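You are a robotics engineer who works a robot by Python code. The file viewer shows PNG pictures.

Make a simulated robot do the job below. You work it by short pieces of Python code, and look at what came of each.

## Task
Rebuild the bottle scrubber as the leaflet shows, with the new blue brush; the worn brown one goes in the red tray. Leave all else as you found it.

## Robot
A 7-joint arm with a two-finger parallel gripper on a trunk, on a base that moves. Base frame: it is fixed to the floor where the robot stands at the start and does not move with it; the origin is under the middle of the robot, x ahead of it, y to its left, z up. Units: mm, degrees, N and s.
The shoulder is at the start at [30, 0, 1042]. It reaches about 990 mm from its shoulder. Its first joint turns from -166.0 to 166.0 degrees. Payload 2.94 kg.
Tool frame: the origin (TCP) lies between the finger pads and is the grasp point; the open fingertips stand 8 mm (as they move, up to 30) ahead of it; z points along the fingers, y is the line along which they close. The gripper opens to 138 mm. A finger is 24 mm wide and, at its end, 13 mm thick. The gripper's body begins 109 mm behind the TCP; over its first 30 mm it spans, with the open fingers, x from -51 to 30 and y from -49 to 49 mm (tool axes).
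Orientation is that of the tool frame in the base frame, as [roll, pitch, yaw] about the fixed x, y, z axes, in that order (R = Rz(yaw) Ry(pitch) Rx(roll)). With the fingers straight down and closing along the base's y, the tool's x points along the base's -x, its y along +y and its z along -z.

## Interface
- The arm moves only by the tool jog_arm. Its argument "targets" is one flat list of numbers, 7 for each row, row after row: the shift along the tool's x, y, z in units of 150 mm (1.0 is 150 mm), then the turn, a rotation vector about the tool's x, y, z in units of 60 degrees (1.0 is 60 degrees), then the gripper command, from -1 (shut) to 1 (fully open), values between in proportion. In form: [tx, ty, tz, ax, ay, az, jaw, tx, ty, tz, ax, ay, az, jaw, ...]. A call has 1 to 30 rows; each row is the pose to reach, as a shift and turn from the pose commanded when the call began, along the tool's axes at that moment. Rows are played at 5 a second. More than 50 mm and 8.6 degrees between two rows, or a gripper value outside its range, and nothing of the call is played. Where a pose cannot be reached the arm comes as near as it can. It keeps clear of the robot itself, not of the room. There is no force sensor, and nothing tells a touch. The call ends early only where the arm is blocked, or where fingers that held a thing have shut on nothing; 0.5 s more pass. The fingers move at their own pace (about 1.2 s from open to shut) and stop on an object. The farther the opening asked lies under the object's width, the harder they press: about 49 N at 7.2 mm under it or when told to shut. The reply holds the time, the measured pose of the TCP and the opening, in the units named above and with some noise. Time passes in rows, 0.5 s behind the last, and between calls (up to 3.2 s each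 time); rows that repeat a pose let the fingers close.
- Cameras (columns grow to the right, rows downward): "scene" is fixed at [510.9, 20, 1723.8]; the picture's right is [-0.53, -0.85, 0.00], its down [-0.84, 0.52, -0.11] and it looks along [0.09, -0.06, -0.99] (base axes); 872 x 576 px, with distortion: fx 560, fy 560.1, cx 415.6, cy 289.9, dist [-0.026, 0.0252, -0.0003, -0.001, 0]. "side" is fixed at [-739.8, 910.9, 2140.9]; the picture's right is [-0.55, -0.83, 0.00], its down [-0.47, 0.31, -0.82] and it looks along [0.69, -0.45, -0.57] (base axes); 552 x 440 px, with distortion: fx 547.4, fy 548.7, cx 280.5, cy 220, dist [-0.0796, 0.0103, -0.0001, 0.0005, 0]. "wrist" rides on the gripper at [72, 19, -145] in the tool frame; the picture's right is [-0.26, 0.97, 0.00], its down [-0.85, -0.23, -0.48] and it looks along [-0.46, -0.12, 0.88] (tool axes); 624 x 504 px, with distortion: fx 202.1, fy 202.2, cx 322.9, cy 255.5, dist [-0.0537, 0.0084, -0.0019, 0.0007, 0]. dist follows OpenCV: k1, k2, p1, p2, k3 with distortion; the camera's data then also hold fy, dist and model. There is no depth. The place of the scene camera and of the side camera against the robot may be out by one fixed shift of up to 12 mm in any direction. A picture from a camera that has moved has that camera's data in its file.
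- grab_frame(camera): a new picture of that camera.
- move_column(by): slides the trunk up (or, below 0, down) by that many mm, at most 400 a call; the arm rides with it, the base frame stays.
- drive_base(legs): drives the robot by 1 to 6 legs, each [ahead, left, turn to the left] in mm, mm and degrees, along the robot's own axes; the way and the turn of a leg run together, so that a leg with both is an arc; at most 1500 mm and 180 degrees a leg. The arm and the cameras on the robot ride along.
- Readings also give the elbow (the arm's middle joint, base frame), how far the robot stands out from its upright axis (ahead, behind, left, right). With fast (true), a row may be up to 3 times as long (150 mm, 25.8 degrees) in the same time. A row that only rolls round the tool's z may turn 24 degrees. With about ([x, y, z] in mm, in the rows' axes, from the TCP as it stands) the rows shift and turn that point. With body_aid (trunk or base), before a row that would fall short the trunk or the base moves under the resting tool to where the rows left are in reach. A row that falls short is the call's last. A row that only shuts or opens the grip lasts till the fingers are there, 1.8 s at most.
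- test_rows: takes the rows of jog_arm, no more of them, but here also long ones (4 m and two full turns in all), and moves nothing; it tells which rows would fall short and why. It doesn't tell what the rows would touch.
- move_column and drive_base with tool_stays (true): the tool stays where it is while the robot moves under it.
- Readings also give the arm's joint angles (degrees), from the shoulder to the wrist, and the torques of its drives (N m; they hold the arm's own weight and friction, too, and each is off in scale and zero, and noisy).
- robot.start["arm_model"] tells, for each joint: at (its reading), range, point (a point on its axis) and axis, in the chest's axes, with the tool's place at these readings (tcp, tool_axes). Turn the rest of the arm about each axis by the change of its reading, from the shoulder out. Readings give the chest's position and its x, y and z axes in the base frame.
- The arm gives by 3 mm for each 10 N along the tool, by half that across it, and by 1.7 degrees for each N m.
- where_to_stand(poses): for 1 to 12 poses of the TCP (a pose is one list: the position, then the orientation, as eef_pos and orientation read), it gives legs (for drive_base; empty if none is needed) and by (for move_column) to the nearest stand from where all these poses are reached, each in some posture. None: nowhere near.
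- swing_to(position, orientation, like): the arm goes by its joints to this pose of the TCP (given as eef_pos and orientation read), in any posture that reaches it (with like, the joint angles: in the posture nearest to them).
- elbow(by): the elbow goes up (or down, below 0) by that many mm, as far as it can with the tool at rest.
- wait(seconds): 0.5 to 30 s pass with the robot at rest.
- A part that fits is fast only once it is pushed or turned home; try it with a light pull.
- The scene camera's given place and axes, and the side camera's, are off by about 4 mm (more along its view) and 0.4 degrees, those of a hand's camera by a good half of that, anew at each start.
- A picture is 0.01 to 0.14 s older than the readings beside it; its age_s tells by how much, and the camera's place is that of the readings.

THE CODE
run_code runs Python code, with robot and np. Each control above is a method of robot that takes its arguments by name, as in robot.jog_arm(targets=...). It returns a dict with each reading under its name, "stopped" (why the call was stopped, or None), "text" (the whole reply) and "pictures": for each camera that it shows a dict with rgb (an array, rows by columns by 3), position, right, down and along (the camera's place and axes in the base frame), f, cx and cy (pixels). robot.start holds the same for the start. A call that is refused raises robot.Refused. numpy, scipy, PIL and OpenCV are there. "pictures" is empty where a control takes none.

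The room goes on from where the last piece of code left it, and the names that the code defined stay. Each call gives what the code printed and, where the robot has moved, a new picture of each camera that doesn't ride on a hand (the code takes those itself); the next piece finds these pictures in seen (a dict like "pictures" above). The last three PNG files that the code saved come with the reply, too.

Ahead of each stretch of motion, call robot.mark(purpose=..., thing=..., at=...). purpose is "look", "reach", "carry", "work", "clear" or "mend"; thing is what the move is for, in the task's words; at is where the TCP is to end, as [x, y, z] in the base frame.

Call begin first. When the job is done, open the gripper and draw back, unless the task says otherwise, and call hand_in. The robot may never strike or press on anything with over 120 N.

Request:
begin()

```text
The code runs in /workdir/runs/start0.
time: 0.0
eef_pos: [388.9, -284.8, 1003.9]
orientation: [-180.0, 0.0, -180.0]
finger_gap: 138.1
joint angles: [38.3, 14.5, -0.2, 98.7, 0.1, 66.8, -38.5]
joint torques: [0.12, -19.46, 0.4, -6.9, -0.18, 0.27, 0.04]
elbow: [128.2, -77.5, 1381.9]
trunk travel left (down, up): [-262.0, 192.0]
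robot x, y, heading: [1.5, 0.9, -0.3]
stands out: [440.0, 283.0, 283.0, 378.0]
chest position: [-0.5, -0.2, 1040.7]
chest axes: [[1.0, 0.0, 0.0], [0.0, 1.0, 0.0], [0.0, 0.0, 1.0]]
at 0 s; pictures: scene, side
```

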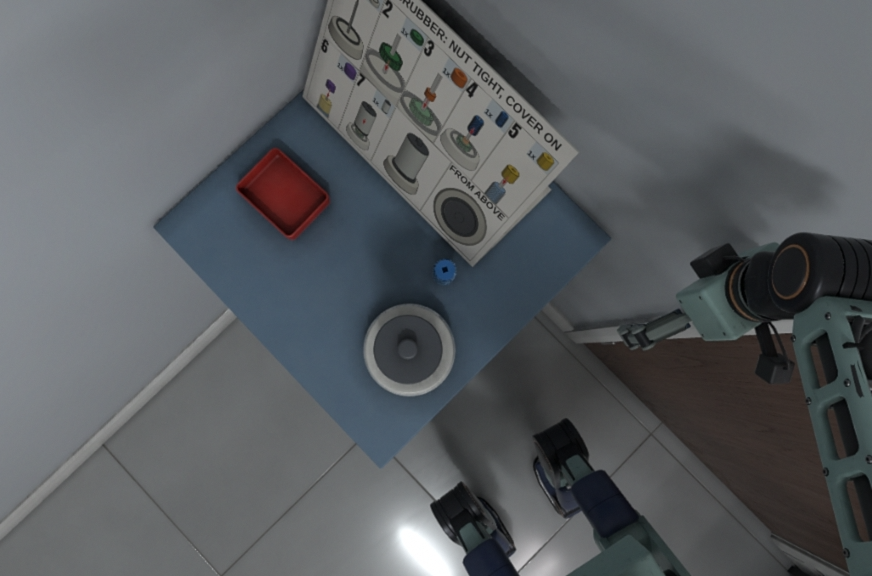

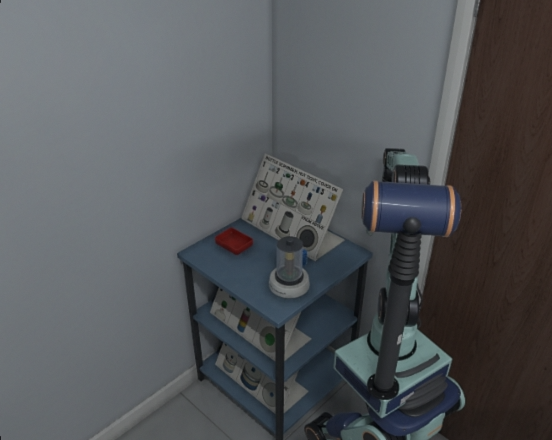

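```python
from PIL import Image
import cv2
print(robot.start.keys())
for k,v in robot.start.items():
    if k not in ('pictures',): print(k, v)
P=robot.start['pictures']
for k,v in P.items():
    print(k,{a:b for a,b in v.items() if a!='rgb'})
def crop(img,box,s,name):
    im=Image.fromarray(img).crop(box); im=im.resize((int(im.width*s),int(im.height*s)),Image.LANCZOS); im.save(name)
crop(P['scene']['rgb'],(290,0,590,280),4,'a.png')
crop(P['side']['rgb'],(160,140,390,430),4,'b.png')
w=robot.grab_frame(camera='wrist')
print(w['text'])
Image.fromarray(w['pictures']['wrist']['rgb']).save('c.png')
```

```text
dict_keys(['stopped', 'text', 'time', 'eef_pos', 'orientation', 'finger_gap', 'joint angles', 'joint torques', 'elbow', 'trunk travel left (down, up)', 'robot x, y, heading', 'stands out', 'chest position', 'chest axes', 'pictures', 'arm_model'])
stopped None
text time: 0.0
eef_pos: [388.9, -284.8, 1003.9]
orientation: [-180.0, 0.0, -180.0]
finger_gap: 138.1
joint angles: [38.3, 14.5, -0.2, 98.7, 0.1, 66.8, -38.5]
joint torques: [0.12, -19.46, 0.4, -6.9, -0.18, 0.27, 0.04]
elbow: [128.2, -77.5, 1381.9]
trunk travel left (down, up): [-262.0, 192.0]
robot x, y, heading: [1.5, 0.9, -0.3]
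stands out: [440.0, 283.0, 283.0, 378.0]
chest position: [-0.5, -0.2, 1040.7]
chest axes: [[1.0, 0.0, 0.0], [0.0, 1.0, 0.0], [0.0, 0.0, 1.0]]
time 0.0
eef_pos [388.9, -284.8, 1003.9]
orientation [-180.0, 0.0, -180.0]
finger_gap 138.1
joint angles [38.3, 14.5, -0.2, 98.7, 0.1, 66.8, -38.5]
joint torques [0.12, -19.46, 0.4, -6.9, -0.18, 0.27, 0.04]
elbow [128.2, -77.5, 1381.9]
trunk travel left (down, up) [-262.0, 192.0]
robot x, y, heading [1.5, 0.9, -0.3]
stands out [440.0, 283.0, 283.0, 378.0]
chest position [-0.5, -0.2, 1040.7]
chest axes [[1.0, 0.0, 0.0], [0.0, 1.0, 0.0], [0.0, 0.0, 1.0]]
arm_model {'at': [38.28, 14.51, -0.21, 98.67, 0.09, 66.8, -38.53], 'range': [[-164.0, 164.0], [-84.0, 118.0], [-147.0, 147.0], [2.0, 147.0], [-164.0, 164.0], [-115.0, 115.0], [-172.0, 172.0]], 'point': [[30.0, 0.0, -140.0], [30.0, 0.0, 0.0], [51.3, -16.8, 104.6], [126.7, -76.5, 339.9], [217.9, -148.9, 327.3], [389.1, -285.2, 233.6], [389.1, -285.1, 163.6]], 'axis': [[0.0, 0.0, -1.0], [0.6195, 0.785, 0.0], [0.1967, -0.1552, 0.9681], [0.6223, 0.7828, -0.0009], [0.7194, -0.5723, -0.3937], [0.6228, 0.7824, 0.0005], [0.0006, 0.0002, -1.0]], 'slides': [False, False, False, False, False, False, False], 'tcp': [389.2, -285.1, -38.4], 'tool_axes': [[-1.0, -0.0001, -0.0006], [-0.0001, 1.0, 0.0002], [0.0006, 0.0002, -1.0]]}
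scene {'position': array([ 510.9,   20. , 1723.8]), 'right': array([-0.5273, -0.8496,  0.    ]), 'down': array([-0.8449,  0.5244, -0.1054]), 'along': array([ 0.0896, -0.0556, -0.9944]), 'f': 560.0, 'cx': 415.6, 'cy': 289.9, 'fy': 560.1, 'dist': array([-0.026 ,  0.0252, -0.0003, -0.001 ,  0.    ]), 'model': 'radial', 'age_s': 0.027}
wrist {'position': array([ 317.9, -265.5, 1148.1]), 'right': array([0.2641, 0.9645, 0.0019]), 'down': array([ 0.8482, -0.2332,  0.4757]), 'along': array([ 0.4592, -0.124 , -0.8796]), 'f': 202.1, 'cx': 322.9, 'cy': 255.5, 'fy': 202.2, 'dist': array([-0.0537,  0.0084, -0.0019,  0.0007,  0.    ]), 'model': 'radial', 'age_s': 0.039}
side {'position': array([-739.8,  910.9, 2140.9]), 'right': array([-0.5514, -0.8342,  0.    ]), 'down': array([-0.4731,  0.3127, -0.8236]), 'along': array([ 0.6871, -0.4542, -0.5671]), 'f': 547.4, 'cx': 280.5, 'cy': 220.0, 'fy': 548.7, 'dist': array([-0.0796,  0.0103, -0.0001,  0.0005,  0.    ]), 'model': 'radial', 'age_s': 0.025}
taken
at 0 s; pictures: a.png, b.png, c.png
```

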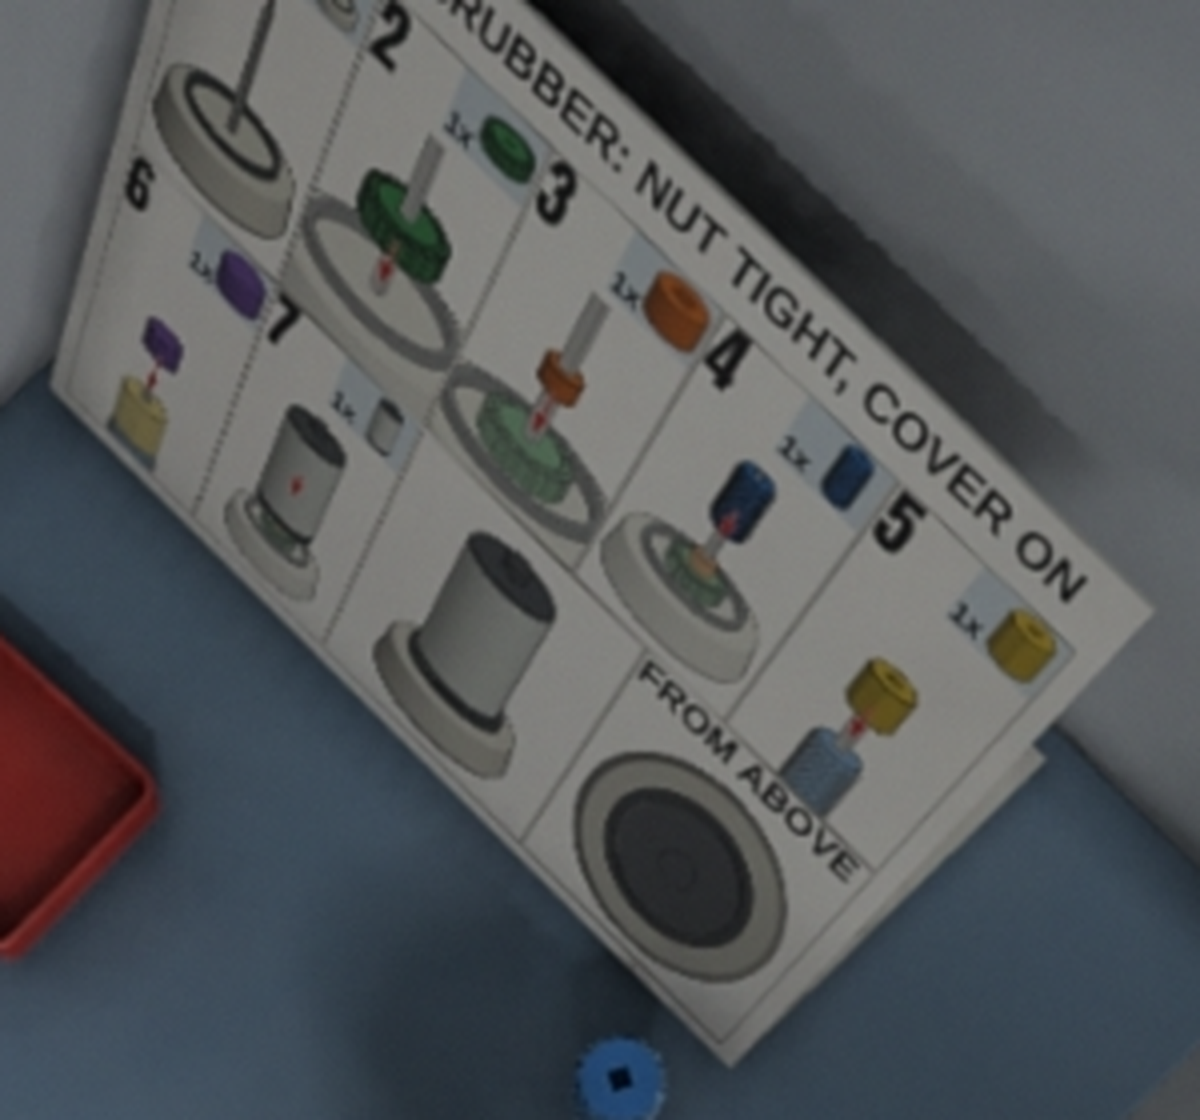

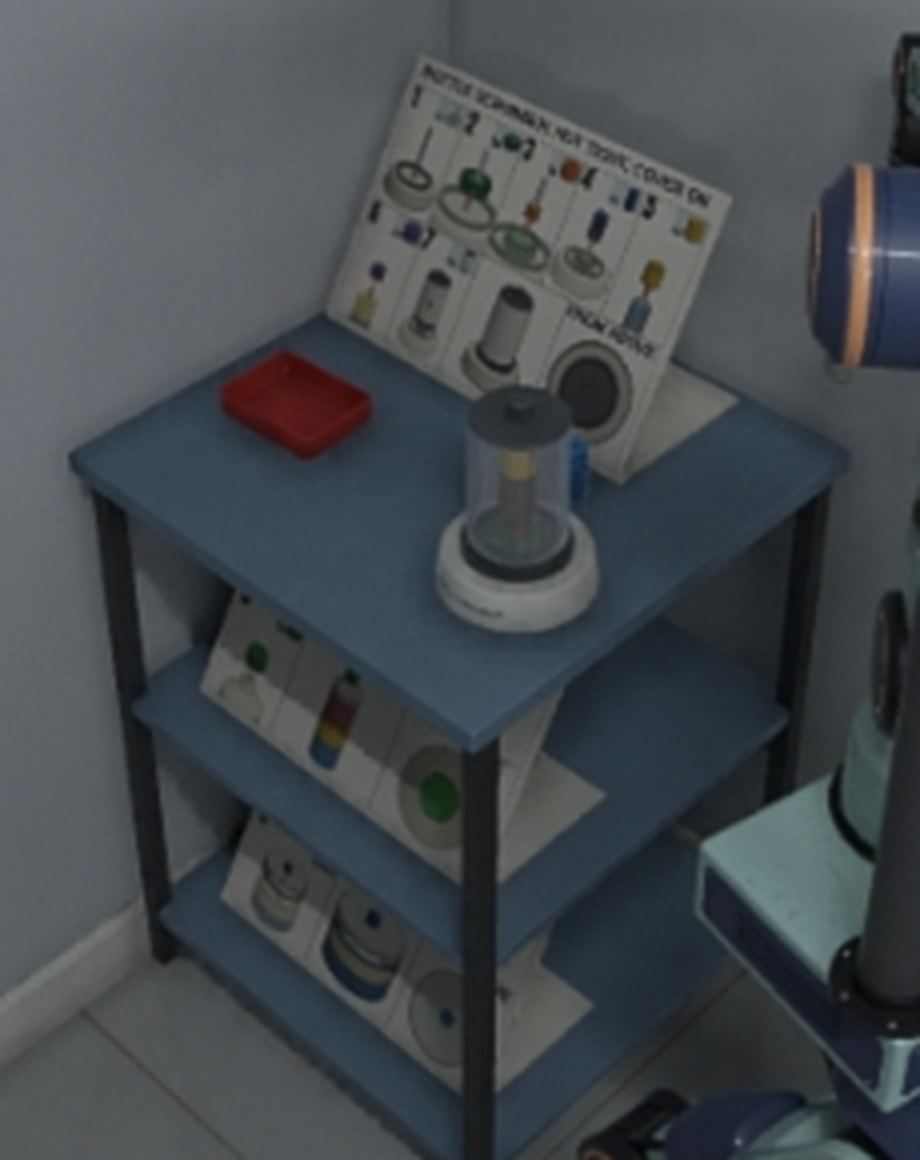

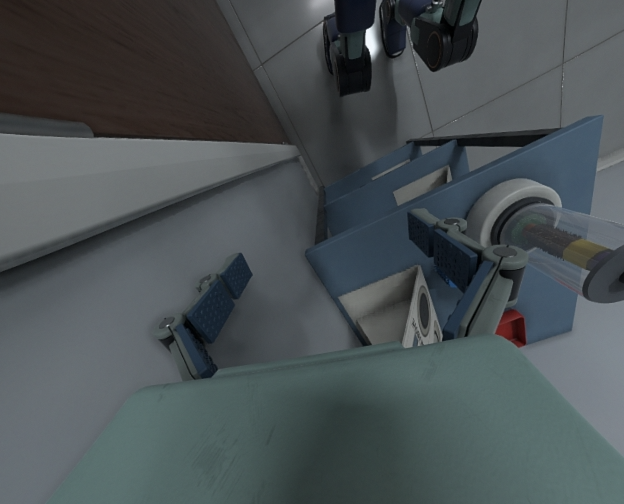

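```python
def avg(cam,n=8):
    acc=None
    for i in range(n):
        p=robot.grab_frame(camera=cam)['pictures'][cam]
        acc=p['rgb'].astype(float) if acc is None else acc+p['rgb']
    p=dict(p); p['rgbf']=acc/n; p['rgb']=np.clip(acc/n+.5,0,255).astype(np.uint8); return p
def K(p): return np.array([[p['f'],0,p['cx']],[0,p['fy'],p['cy']],[0,0,1.]])
def Rc(p):
    R=np.array([p['right'],p['down'],p['along']],float)
    u,s,vt=np.linalg.svd(R); return u@vt
def proj(p,X):
    X=np.atleast_2d(np.array(X,float)); R=Rc(p)
    Xc=(X-np.array(p['position']))@R.T
    uv,_=cv2.projectPoints(Xc,np.zeros(3),np.zeros(3),K(p),np.array(p['dist'],float))
    return uv.reshape(-1,2)
def ray(p,uv):
    n=cv2.undistortPointsIter(np.array(uv,float).reshape(-1,1,2),K(p),np.array(p['dist'],float),None,None,(3,100,1e-9)).reshape(-1,2)
    d=np.c_[n,np.ones(len(n))]@Rc(p); return d/np.linalg.norm(d,axis=1)[:,None]
def onz(p,uv,z):
    d=ray(p,uv); o=np.array(p['position']); return o+d*((z-o[2])/d[:,2])[:,None]
def tri(obs):
    A=np.zeros((3,3));b=np.zeros(3);L=[]
    for p,uv in obs:
        d=ray(p,uv)[0];o=np.array(p['position']);M=np.eye(3)-np.outer(d,d);A+=M;b+=M@o;L.append((M,o))
    X=np.linalg.solve(A,b); return X,[round(float(np.linalg.norm(M@(X-o))),1) for M,o in L]
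from PIL import ImageDraw
def zoom(p,box,s,name,gain=1.0,pts=None,grid=10,lines=None):
    img=p['rgb'] if isinstance(p,dict) else p
    a=np.clip(img.astype(float)*gain,0,255).astype(np.uint8)
    im=Image.fromarray(a).crop(box); im=im.resize((int(im.width*s),int(im.height*s)),Image.BICUBIC)
    d=ImageDraw.Draw(im)
    f=lambda u,v:((u-box[0]+.5)*s,(v-box[1]+.5)*s)
    if grid:
        for u in range(-(-box[0]//grid)*grid,box[2],grid):
            x=f(u,0)[0]; d.line([x,0,x,6],fill=(255,255,0)); d.text((x+2,6),str(u),fill=(255,255,0))
        for v in range(-(-box[1]//grid)*grid,box[3],grid):
            y=f(0,v)[1]; d.line([0,y,6,y],fill=(255,255,0)); d.text((8,y-5),str(v),fill=(255,255,0))
    if pts is not None:
        for u,v in pts:
            x,y=f(u,v); d.ellipse([x-1.5,y-1.5,x+1.5,y+1.5],fill=(255,0,0))
    if lines is not None:
        for L in lines: d.line([f(u,v) for u,v in L],fill=(0,255,0))
    im.save(name)
np.set_printoptions(precision=2,suppress=True)
S0=avg('scene',12); D0=avg('side',12); W0=avg('wrist',12)
print(robot.grab_frame(camera='scene').keys())
zoom(S0,(350,240,480,410),7,'a.png',1.5)
zoom(D0,(255,225,325,305),13,'b.png',1.6)
zoom(W0,(440,160,624,320),6,'c.png',1.4)
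```

```text
dict_keys(['stopped', 'text', 'taken', 'pictures'])
at 0 s; pictures: a.png, b.png, c.png
```

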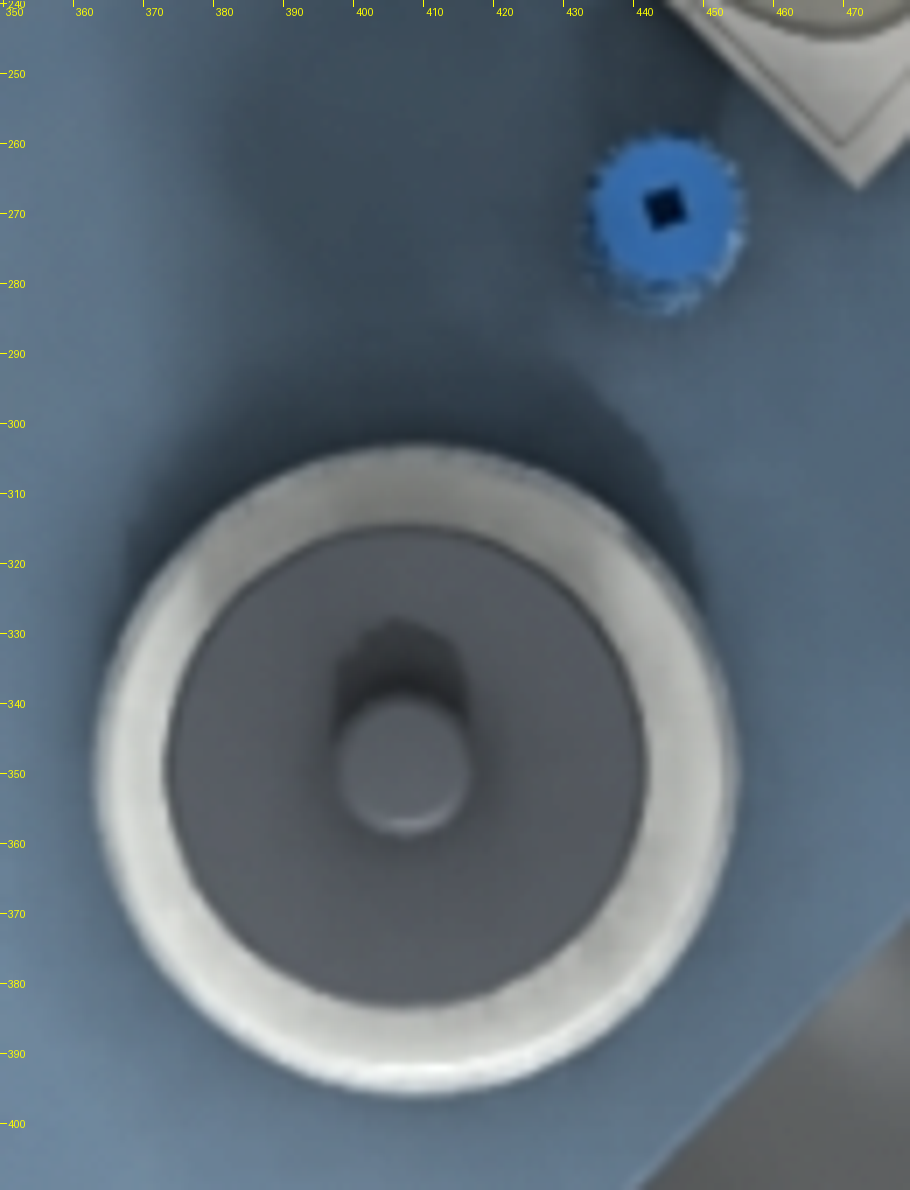

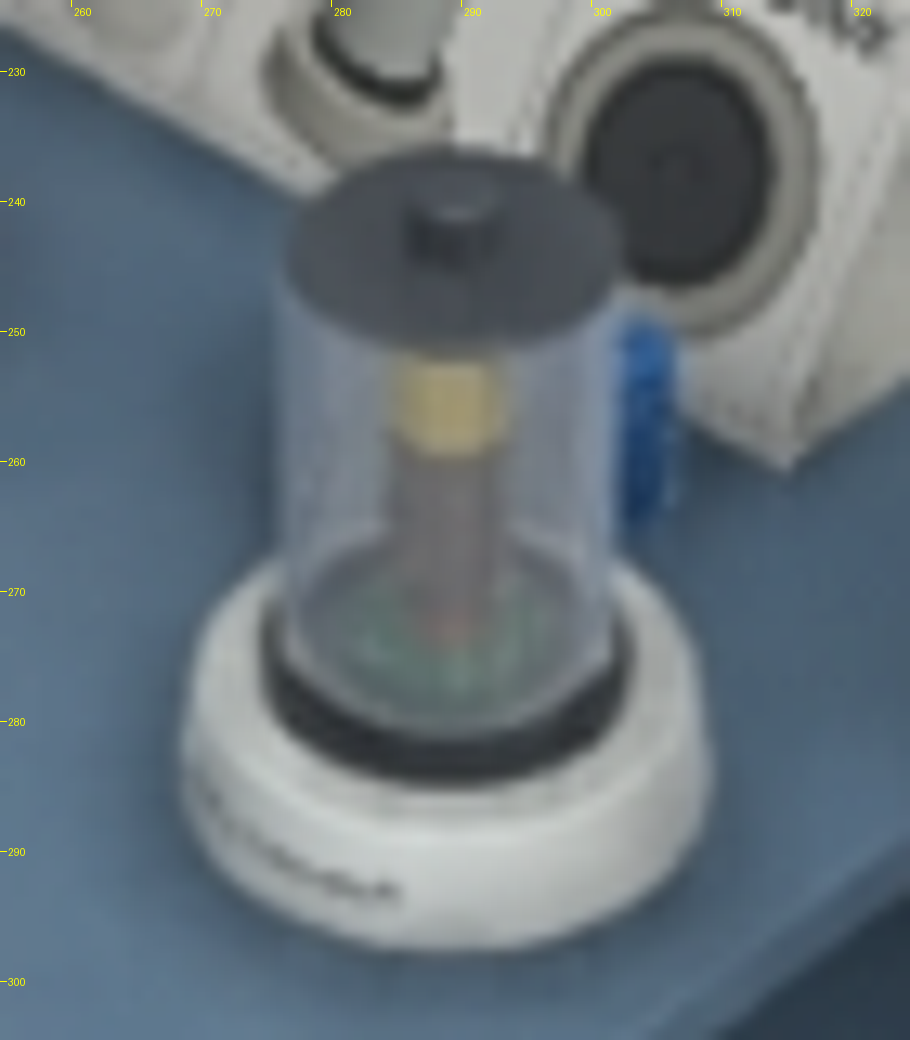

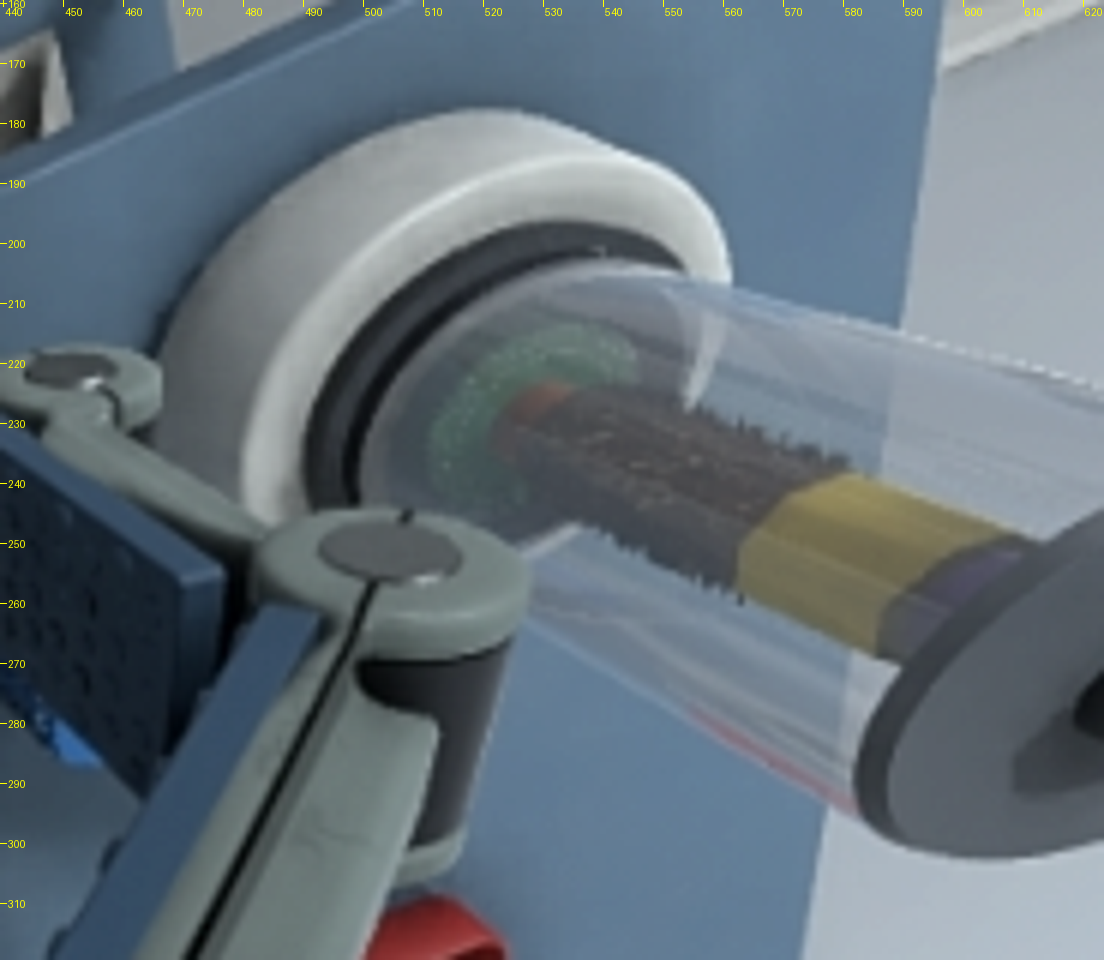

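```python
def multi(items,name,r=12,s=12,gain=1.6,cols=3):
    ims=[]
    for p,(u,v) in items:
        u0,v0=int(round(u)),int(round(v))
        zoom(p,(u0-r,v0-r,u0+r,v0+r),s,'_t.jpg',gain,pts=[(u,v)],grid=5); ims.append(Image.open('_t.jpg').copy())
    W=2*r*s; out=Image.new('RGB',(W*cols,W*((len(ims)+cols-1)//cols)))
    for i,im in enumerate(ims): out.paste(im,((i%cols)*W,(i//cols)*W))
    out.save(name)
multi([(S0,(154,226)),(S0,(381,467)),(S0,(611,238)),(D0,(177.5,254.5)),(D0,(280,325)),(D0,(372,254)),(W0,(572,330)),(W0,(603,116)),(W0,(305,251))],'a.png',s=15)
# rectified leaflet
src=np.float32([[303,96],[472,266],[578,152],[345,-75]])
zoom(S0,(295,0,440,170),7,'b.png',1.7)
zoom(S0,(220,130,350,250),7,'c.png',1.7)
```

```text
at 0 s; pictures: a.png, b.png, c.png
```

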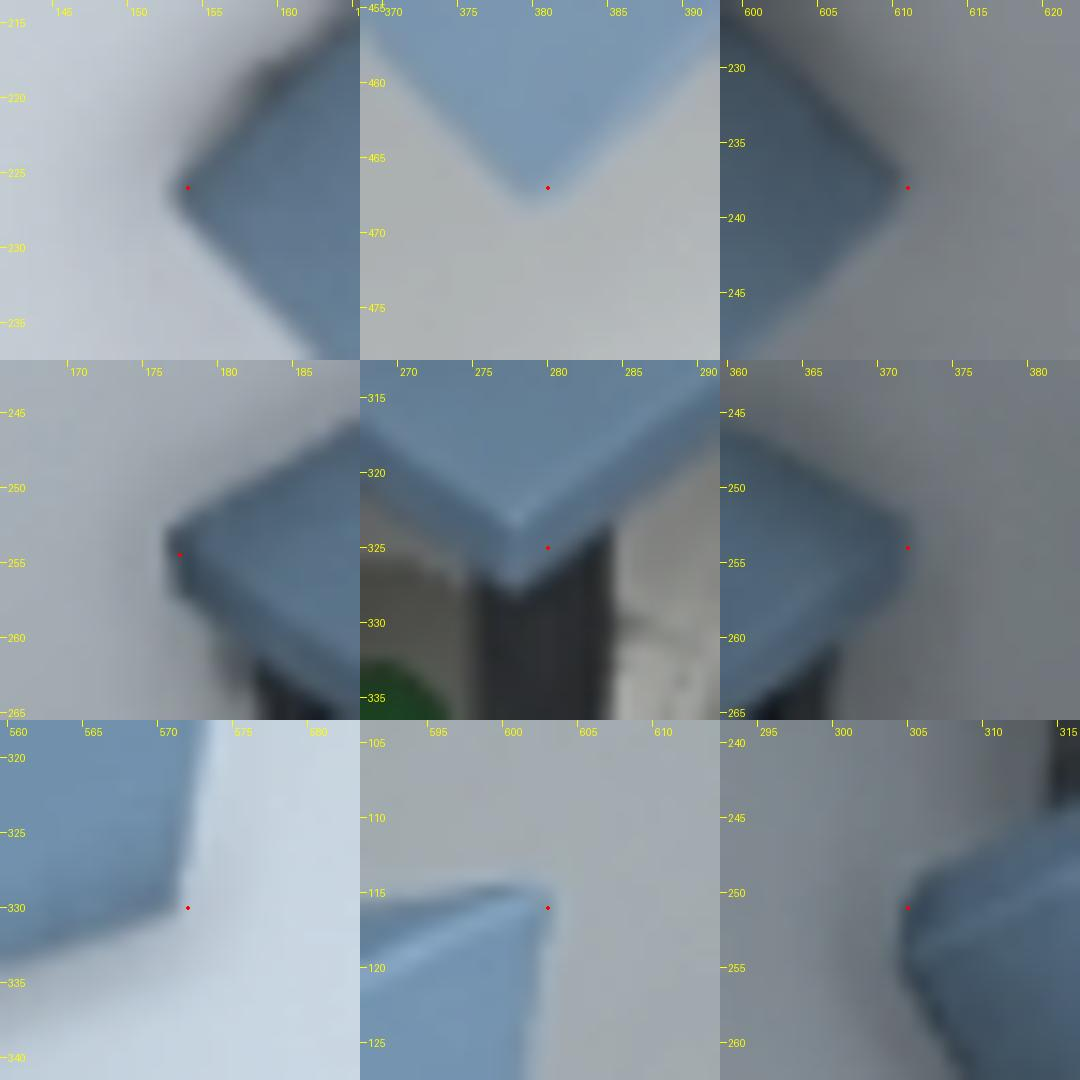

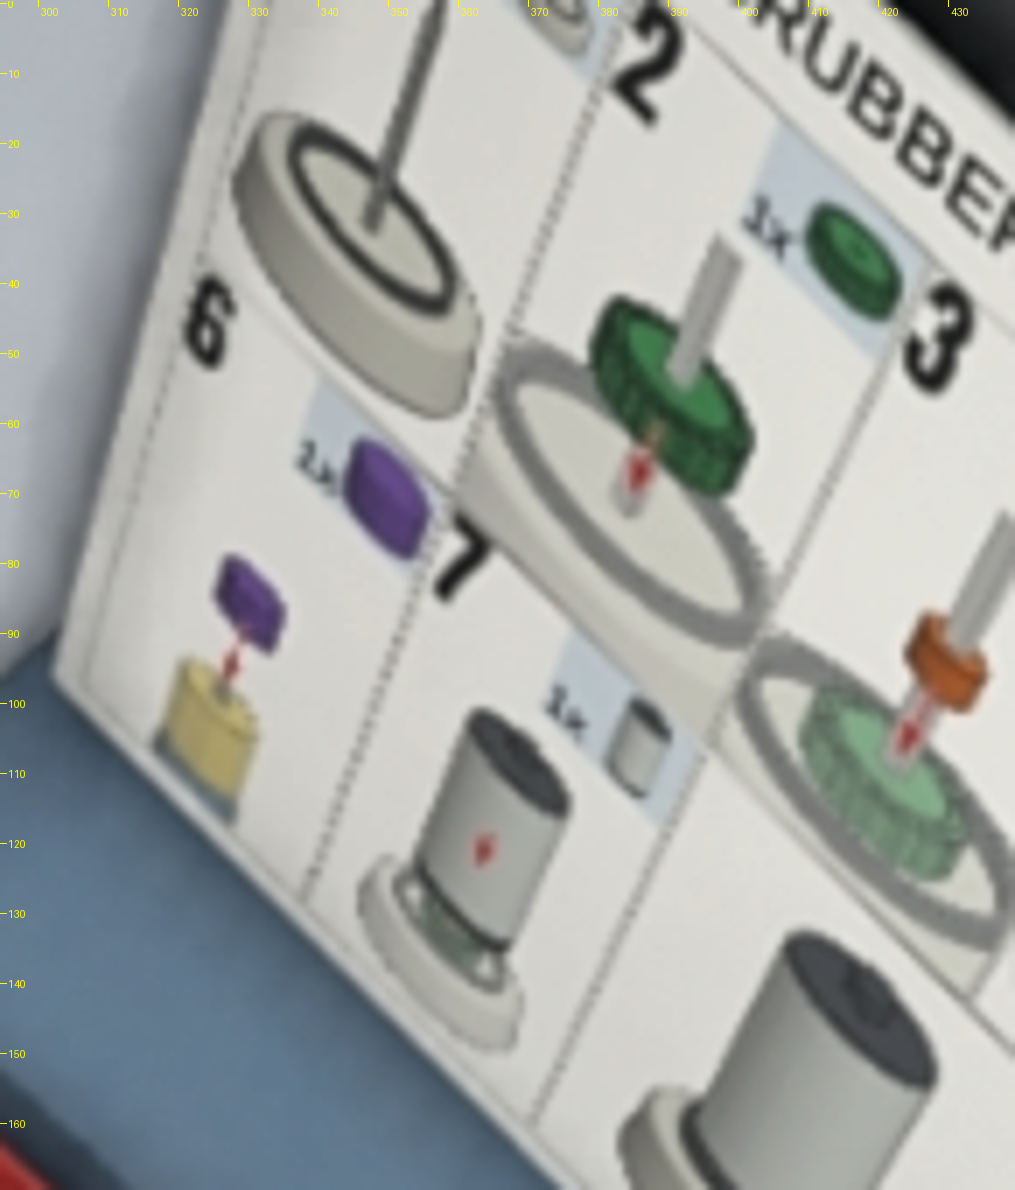

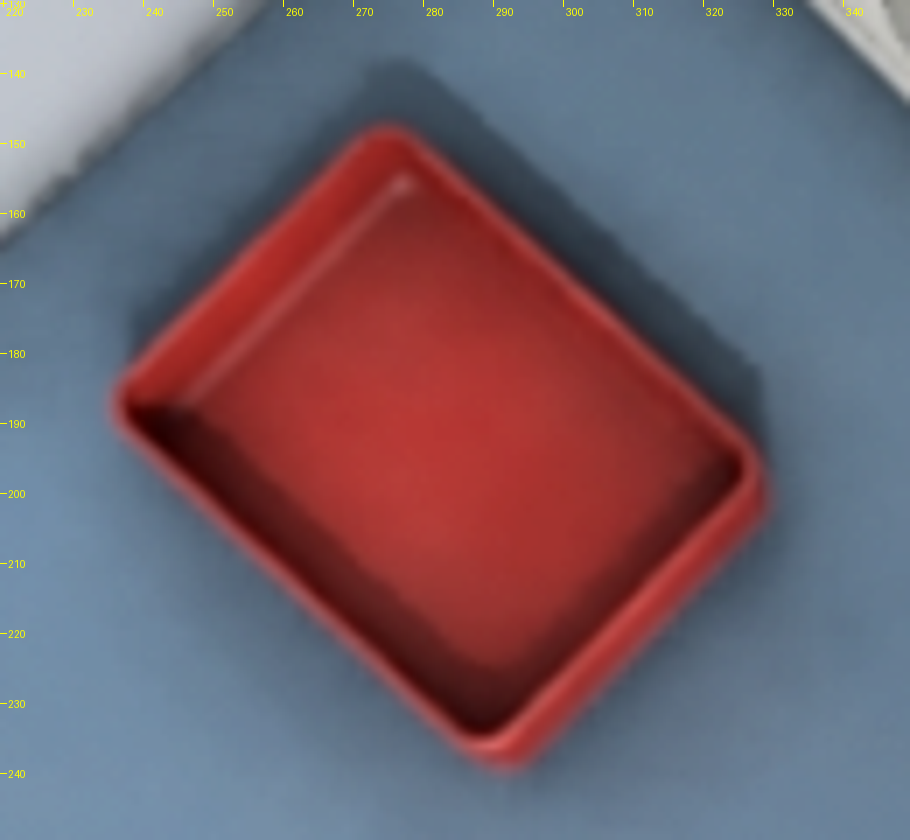

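```python
C={'L':[(152.3,226.2),(176.5,253.2),(571.4,330.2)],'N':[(380,468.7),(278,323.3),(603.3,114.8)],'R':[(611.2,238.2),(372.5,252.7),(304.3,254.2)]}
for k,v in C.items():
    print(k,'SD',tri([(S0,v[0]),(D0,v[1])]),'SW',tri([(S0,v[0]),(W0,v[2])]),'all',tri([(S0,v[0]),(D0,v[1]),(W0,v[2])]))
print('knob',tri([(S0,(407.3,348.7)),(D0,(289.3,239.0))]))
print('lid',tri([(S0,(407.6,348.9)),(D0,(289.3,243.3))]))
print('brush top',tri([(S0,(444.6,269.3)),(D0,(302.3,251))]))
print('leaflet corner',tri([(S0,(472,266.5)),(D0,(315.3,261))]))
print('leaflet top',tri([(S0,(578.5,152)),(D0,(342.5,189.5))]))
print('leaflet far',tri([(S0,(301.7,96)),(D0,(240.8,218))]))
```

```text
L SD (array([933.69, 299.36, 781.46]), [7.2, 7.2]) SW (array([925.38, 292.88, 785.95]), [0.7, 0.7]) all (array([932.97, 299.67, 781.75]), [7.1, 7.3, 0.9])
N SD (array([379.88, 175.18, 789.39]), [4.9, 4.9]) SW (array([379.54, 170.08, 791.53]), [2.3, 2.3]) all (array([381.05, 174.6 , 787.79]), [5.3, 4.8, 1.5])
R SD (array([ 497.21, -355.02,  792.95]), [5.3, 5.3]) SW (array([ 493.29, -355.41,  792.24]), [4.9, 4.9]) all (array([ 495.01, -353.24,  792.75]), [6.5, 5.2, 4.4])
knob (array([ 520.62,   33.63, 1003.32]), [6.1, 6.1])
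lid (array([520.34,  33.64, 984.78]), [6.1, 6.1])
brush top (array([596.2 , -79.51, 853.72]), [5.9, 5.9])
leaflet corner (array([ 580.5 , -130.07,  792.95]), [3.9, 3.9])
leaflet top (array([ 612.74, -272.76, 1057.22]), [5.8, 5.8])
leaflet far (array([993.19, -36.62, 793.62]), [8.2, 8.2])
at 0 s; pictures: none, as the robot has not moved
```

```python
ps=[robot.grab_frame(camera='wrist')['pictures']['wrist'] for i in range(6)]
for p in ps: print(p['position'],p['right']*100,p['along']*100,p['age_s'])
zoom(W0,(140,190,550,400),3,'a.png',1.6,grid=20)
zoom(S0,(600,220,872,400),4,'b.png',1.6,grid=20)
print(onz(S0,[(236,187),(275,147),(328,196),(289,237)],815))
```

```text
[ 317.9 -265.5 1148.1] [26.41 96.45  0.19] [ 45.92 -12.4  -87.96] 0.039
[ 317.9 -265.5 1148.1] [26.41 96.45  0.19] [ 45.92 -12.4  -87.96] 0.039
[ 317.9 -265.5 1148.1] [26.41 96.45  0.19] [ 45.92 -12.4  -87.96] 0.039
[ 317.9 -265.5 1148.1] [26.41 96.45  0.19] [ 45.92 -12.4  -87.96] 0.039
[ 317.9 -265.5 1148.1] [26.41 96.45  0.19] [ 45.92 -12.4  -87.96] 0.039
[ 317.9 -265.5 1148.1] [26.41 96.45  0.19] [ 45.92 -12.4  -87.96] 0.039
[[897.33 132.67 815.  ]
 [922.56  42.57 815.  ]
 [802.95  10.14 815.  ]
 [777.45 100.37 815.  ]]
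at 0 s; pictures: a.png, b.png
```

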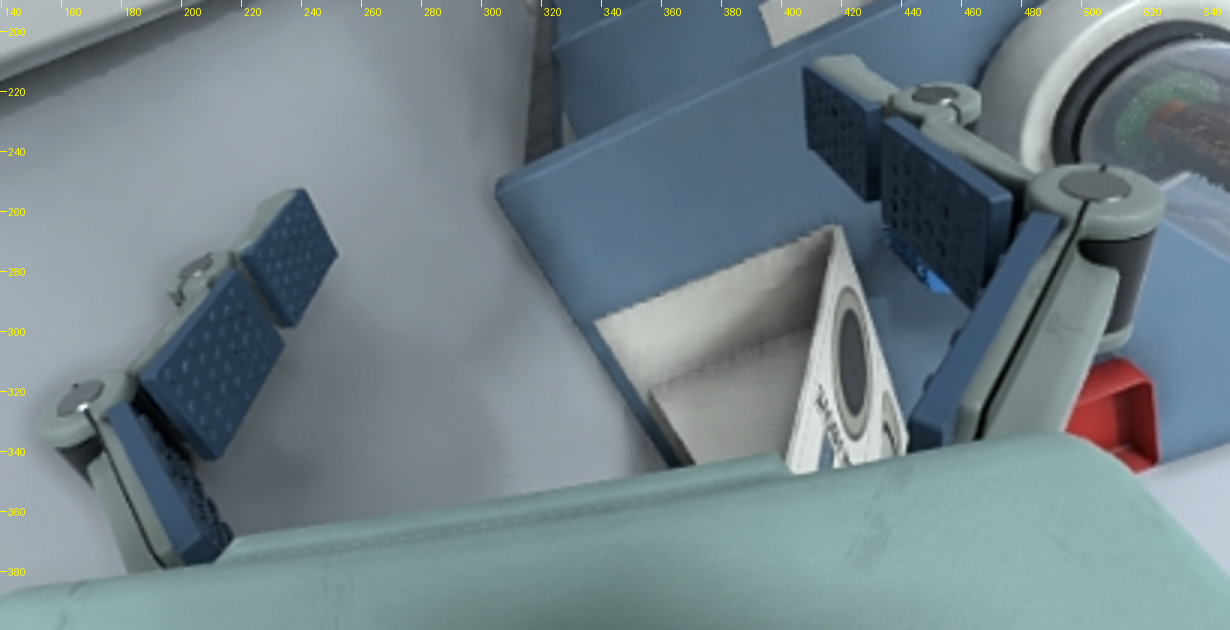

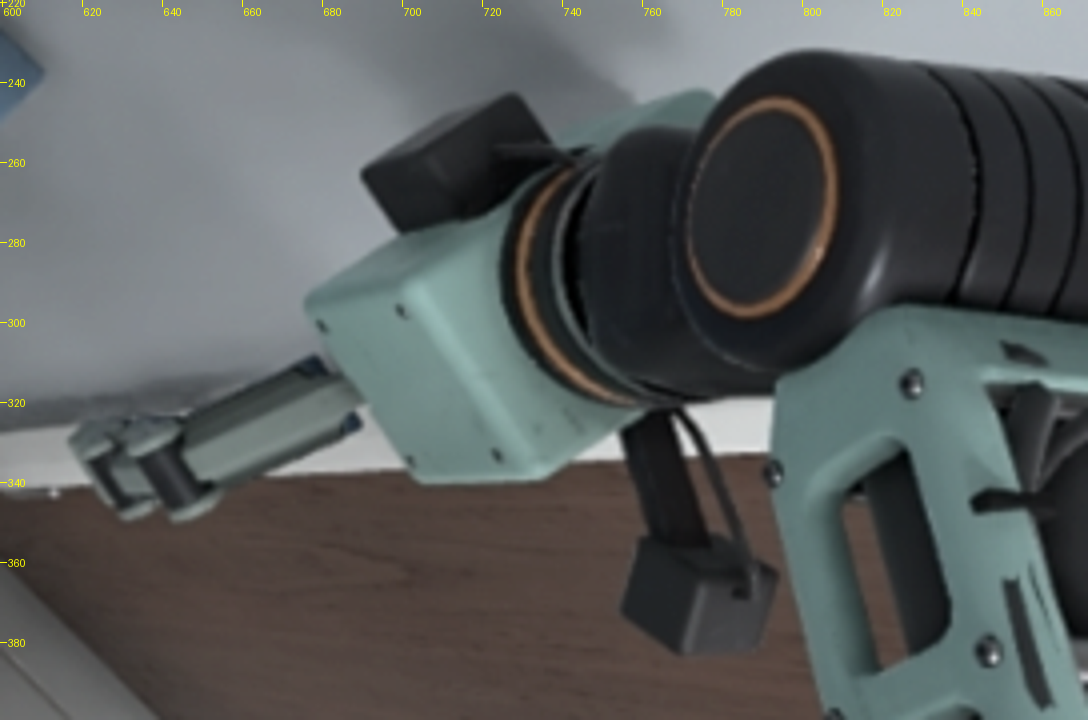

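```python
from scipy.spatial.transform import Rotation as Ro, Slerp
def Rof(o): return Ro.from_euler('xyz',o,degrees=True).as_matrix()
R0=Rof([180,0,180]); 
def Ryaw(a): return Ro.from_euler('z',a,degrees=True).as_matrix()@R0
WT=dict(W0); WT['position']=R0.T@(W0['position']-np.array(robot.start['eef_pos']))
for k in ('right','down','along'): WT[k]=R0.T@W0[k]
print(WT['position'],WT['right']*100,WT['down']*100,WT['along']*100)
def onplane(p,uv,n,c):
    d=ray(p,uv); o=np.array(p['position']); n=np.array(n,float); return o+d*((c-o@n)/(d@n))[:,None]
print(onplane(WT,[(240,252.3),(252,274.3),(221,274),(237,298.5),(187,316),(211,342)],[0,1,0],-69))
print(onplane(WT,[(407.3,211.5),(407.8,236.5),(427,226),(427,256),(469,257),(466,293)],[0,1,0],69))
poses=[[521,34,1015,180,0,180],[521,34,1190,180,0,180],[660,160,970,180,0,180],[596,-80,860,180,0,180],[850,72,870,180,0,180],[850,72,1000,180,0,180],[680,40,820,180,0,180]]
print(robot.where_to_stand(poses=poses))
```

```text
[  71.    19.3 -144.2] [-26.41  96.45  -0.19] [-84.82 -23.32 -47.57] [-45.92 -12.4   87.96]
[[ 13.84 -69.     6.59]
 [ -9.77 -69.     7.29]
 [ 15.34 -69.   -28.78]
 [ -8.1  -69.   -27.82]
 [ 16.05 -69.   -69.35]
 [ -6.63 -69.   -67.94]]
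[[ 13.78  69.     2.11]
 [ -8.57  69.     5.5 ]
 [ 14.31  69.   -30.28]
 [ -7.71  69.   -29.05]
 [ 15.14  69.   -70.5 ]
 [ -4.9   69.   -70.82]]
{'stopped': None, 'text': 'legs: [[525.0, 525.0, 0.0]]\nby: 100.0', 'legs': [[525.0, 525.0, 0.0]], 'by': 100.0, 'pictures': {}}
at 0 s; pictures: scene, side
```

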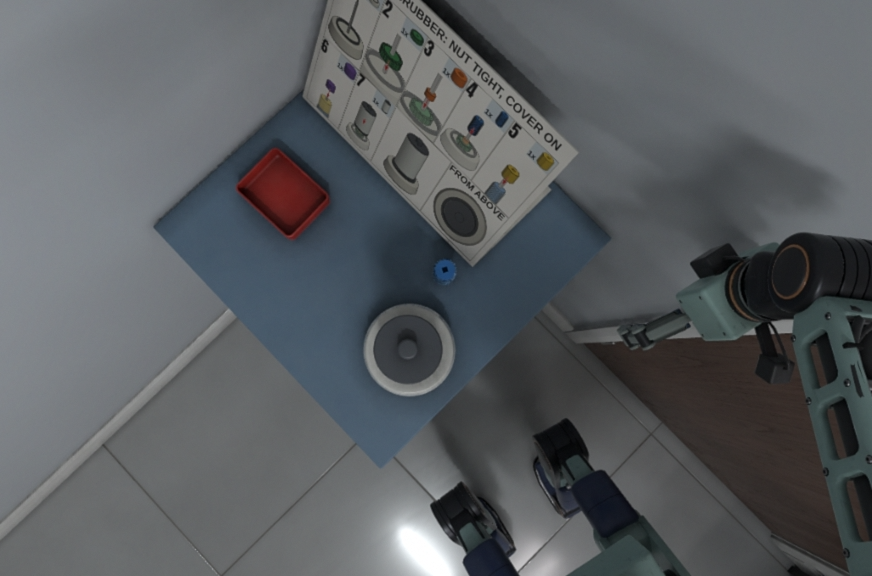

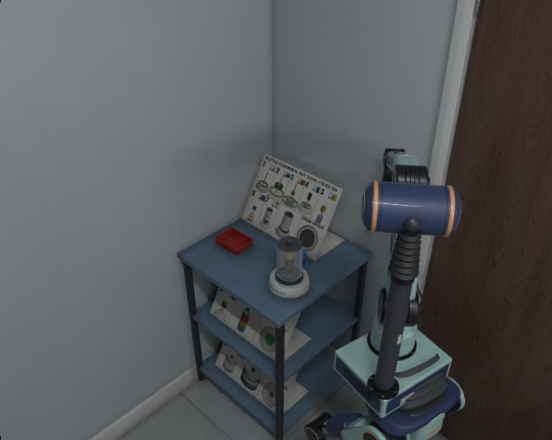

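```python
from scipy.ndimage import gaussian_filter1d
class St: pass
st=St(); st.p=np.array([389.1,-285.0,1003.7]); st.R=R0.copy(); st.g=138.; st.log=[]
def jaw(g): return float(np.clip(g/69.-1,-1,1))
def torows(poses):
    rows=[]
    for p,R,g in poses:
        t=st.R.T@(np.array(p,float)-st.p)/150.
        a=Ro.from_matrix(st.R.T@R).as_rotvec(degrees=True)/60.
        rows+=list(map(float,t))+list(map(float,a))+[jaw(g)]
    return rows
def report(r):
    e=np.array(r['eef_pos'])-st.p; a=Ro.from_matrix(Rof(r['orientation'])@st.R.T).as_rotvec(degrees=True)
    print('t',r['time'],'pos',r['eef_pos'],'err',e,'rot err',a,'gap',r['finger_gap'],'stopped',r['stopped'])
    print('   q',r['joint angles'],'tau',r['joint torques'],'chest',r['chest position'])
    st.last=r; st.log.append((st.p.copy(),st.R.copy(),st.g,{k:v for k,v in r.items() if k!='pictures'}))
def play(poses):
    r=robot.jog_arm(targets=torows(poses))
    st.p=np.array(poses[-1][0],float); st.R=poses[-1][1].copy(); st.g=poses[-1][2]
    report(r)
    if r['stopped']: print(r['text'])
    return r
def plan(wps,v=35.,w=7.,blend=15.,ramp=2.0):
    """wps: (p,R,g) with None = keep; rounded corners, eased ends"""
    P=[st.p.copy()];Rs=[st.R];G=[st.g]
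    for p,R,g in wps:
        P.append(P[-1] if p is None else np.array(p,float)); Rs.append(Rs[-1] if R is None else R); G.append(G[-1] if g is None else g)
    vs=v if hasattr(v,'__len__') else [v]*len(wps)
    T=[0.]
    for i in range(len(wps)):
        ang=np.degrees(Ro.from_matrix(Rs[i].T@Rs[i+1]).magnitude())
        T.append(T[-1]+max(np.linalg.norm(P[i+1]-P[i])/vs[i],ang/w,.3))
    T=np.array(T);P=np.array(P); sl=Slerp(T,Ro.from_matrix(Rs))
    def pos(t):
        for i in range(1,len(T)-1):
            la=np.linalg.norm(P[i]-P[i-1]);lb=np.linalg.norm(P[i+1]-P[i])
            if la<1e-6 or lb<1e-6: continue
            b=min(blend,la/2,lb/2); ta=T[i]-(T[i]-T[i-1])*b/la; tb=T[i]+(T[i+1]-T[i])*b/lb
            if b>0 and ta<t<tb:
                s=.5*(t-ta)/(T[i]-ta) if t<T[i] else .5+.5*(t-T[i])/(tb-T[i])
                A=P[i]-(P[i]-P[i-1])*b/la;B=P[i]+(P[i+1]-P[i])*b/lb
                return (1-s)**2*A+2*s*(1-s)*P[i]+s*s*B
        return np.array([np.interp(t,T,P[:,k]) for k in range(3)])
    n=int(np.ceil(T[-1]+ramp)); k=np.arange(n)+.5
    sp=np.minimum(1,np.minimum(k,n-k)/ramp) if ramp>0 else np.ones(n)
    ts=np.minimum(np.cumsum(sp)/sp.sum()*T[-1],T[-1])
    return [(pos(t),sl(t).as_matrix(),float(np.interp(t,T,G))) for t in ts]
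def go(wps,**kw):
    ps=plan(wps,**kw); assert len(ps)<=30,len(ps)
    t=robot.test_rows(targets=torows(ps))
    st.test=t
    if not okrows(t): print('NOT PLAYED',t['text']); return None
    return play(ps)
ps=plan([((455,-125,1055),None,90)])
t=robot.test_rows(targets=torows(ps)); print(len(ps),{k:v for k,v in t.items() if k!='pictures'})
for p,R in [((521,34,1190),R0),((630,160,970),R0),((630,160,1100),R0),((596,-80,860),R0),((505,-105,820),R0),((850,72,870),R0),((800,60,860),Ro.from_euler('y',-18,degrees=True).as_matrix()@R0)]:
    t=robot.test_rows(targets=torows([(p,R,60)])); print(p,{k:v for k,v in t.items() if k!='pictures'})
```

```text
8 {'stopped': None, 'text': 'every row is in reach', 'every row is in reach': ''}
(521, 34, 1190) {'stopped': None, 'text': 'every row is in reach', 'every row is in reach': ''}
(630, 160, 970) {'stopped': None, 'text': 'every row is in reach', 'every row is in reach': ''}
(630, 160, 1100) {'stopped': None, 'text': 'every row is in reach', 'every row is in reach': ''}
(596, -80, 860) {'stopped': None, 'text': 'every row is in reach', 'every row is in reach': ''}
(505, -105, 820) {'stopped': None, 'text': 'every row is in reach', 'every row is in reach': ''}
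(850, 72, 870) {'stopped': None, 'text': 'would fall short: row 1 (row 1: the arm is stretched; short by 156.0 mm and 0.0 degrees; no clear posture reaches the last pose from here; it does with the base 200.0 mm ahead and 0.0 to the left; with body_aid the robot looks for a place from which the rows are in reach)', 'would fall short': 'row 1 (row 1: the arm is stretched; short by 156.0 mm and 0.0 degrees; no clear posture reaches the last pose from here; it does with the base 200.0 mm ahead and 0.0 to the left; with body_aid the robot looks for a place from which the rows are in reach)'}
(800, 60, 860) {'stopped': None, 'text': 'every row is in reach', 'every row is in reach': ''}
at 0 s; pictures: scene, side
```

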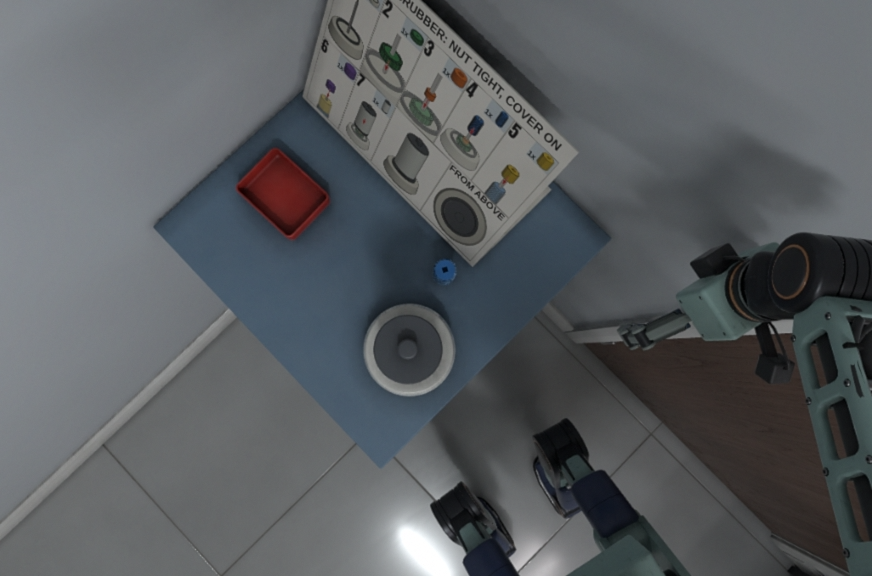

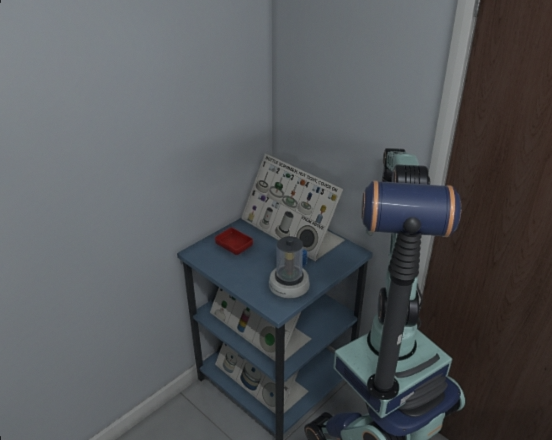

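```python
def okrows(t): return 'every row is in reach' in t['text']
robot.mark(purpose='reach',thing='cover',at=[521,34,1018])
r=go([((440,-150,1058),None,85),((490,-35,1060),None,56)],blend=60)
def snap(n=8):
    w=avg('wrist',n); w['cmd']=(st.p.copy(),st.R.copy()); w['eef']=(np.array(st.last['eef_pos']),Rof(st.last['orientation'])); w['gap']=st.last['finger_gap']
    return w,avg('scene',n),avg('side',n)
W1,S1,D1=snap()
zoom(W1,(0,0,624,400),2,'a.png',1.3,grid=20)
zoom(W1,(280,150,480,350),5.5,'b.png',1.4)
```

```text
t 2.5 pos [488.7, -36.1, 1058.4] err [-1.3 -1.1 -1.6] rot err [-0.3 -0.1 -0. ] gap 57.5 stopped None
   q [14.0, 13.0, 11.6, 91.8, -3.0, 75.5, -1.9] tau [0.05, -19.38, 0.57, -6.63, -0.13, 0.21, 0.0] chest [-0.5, -0.2, 1040.7]
at 3 s; pictures: scene, side, a.png, b.png
```

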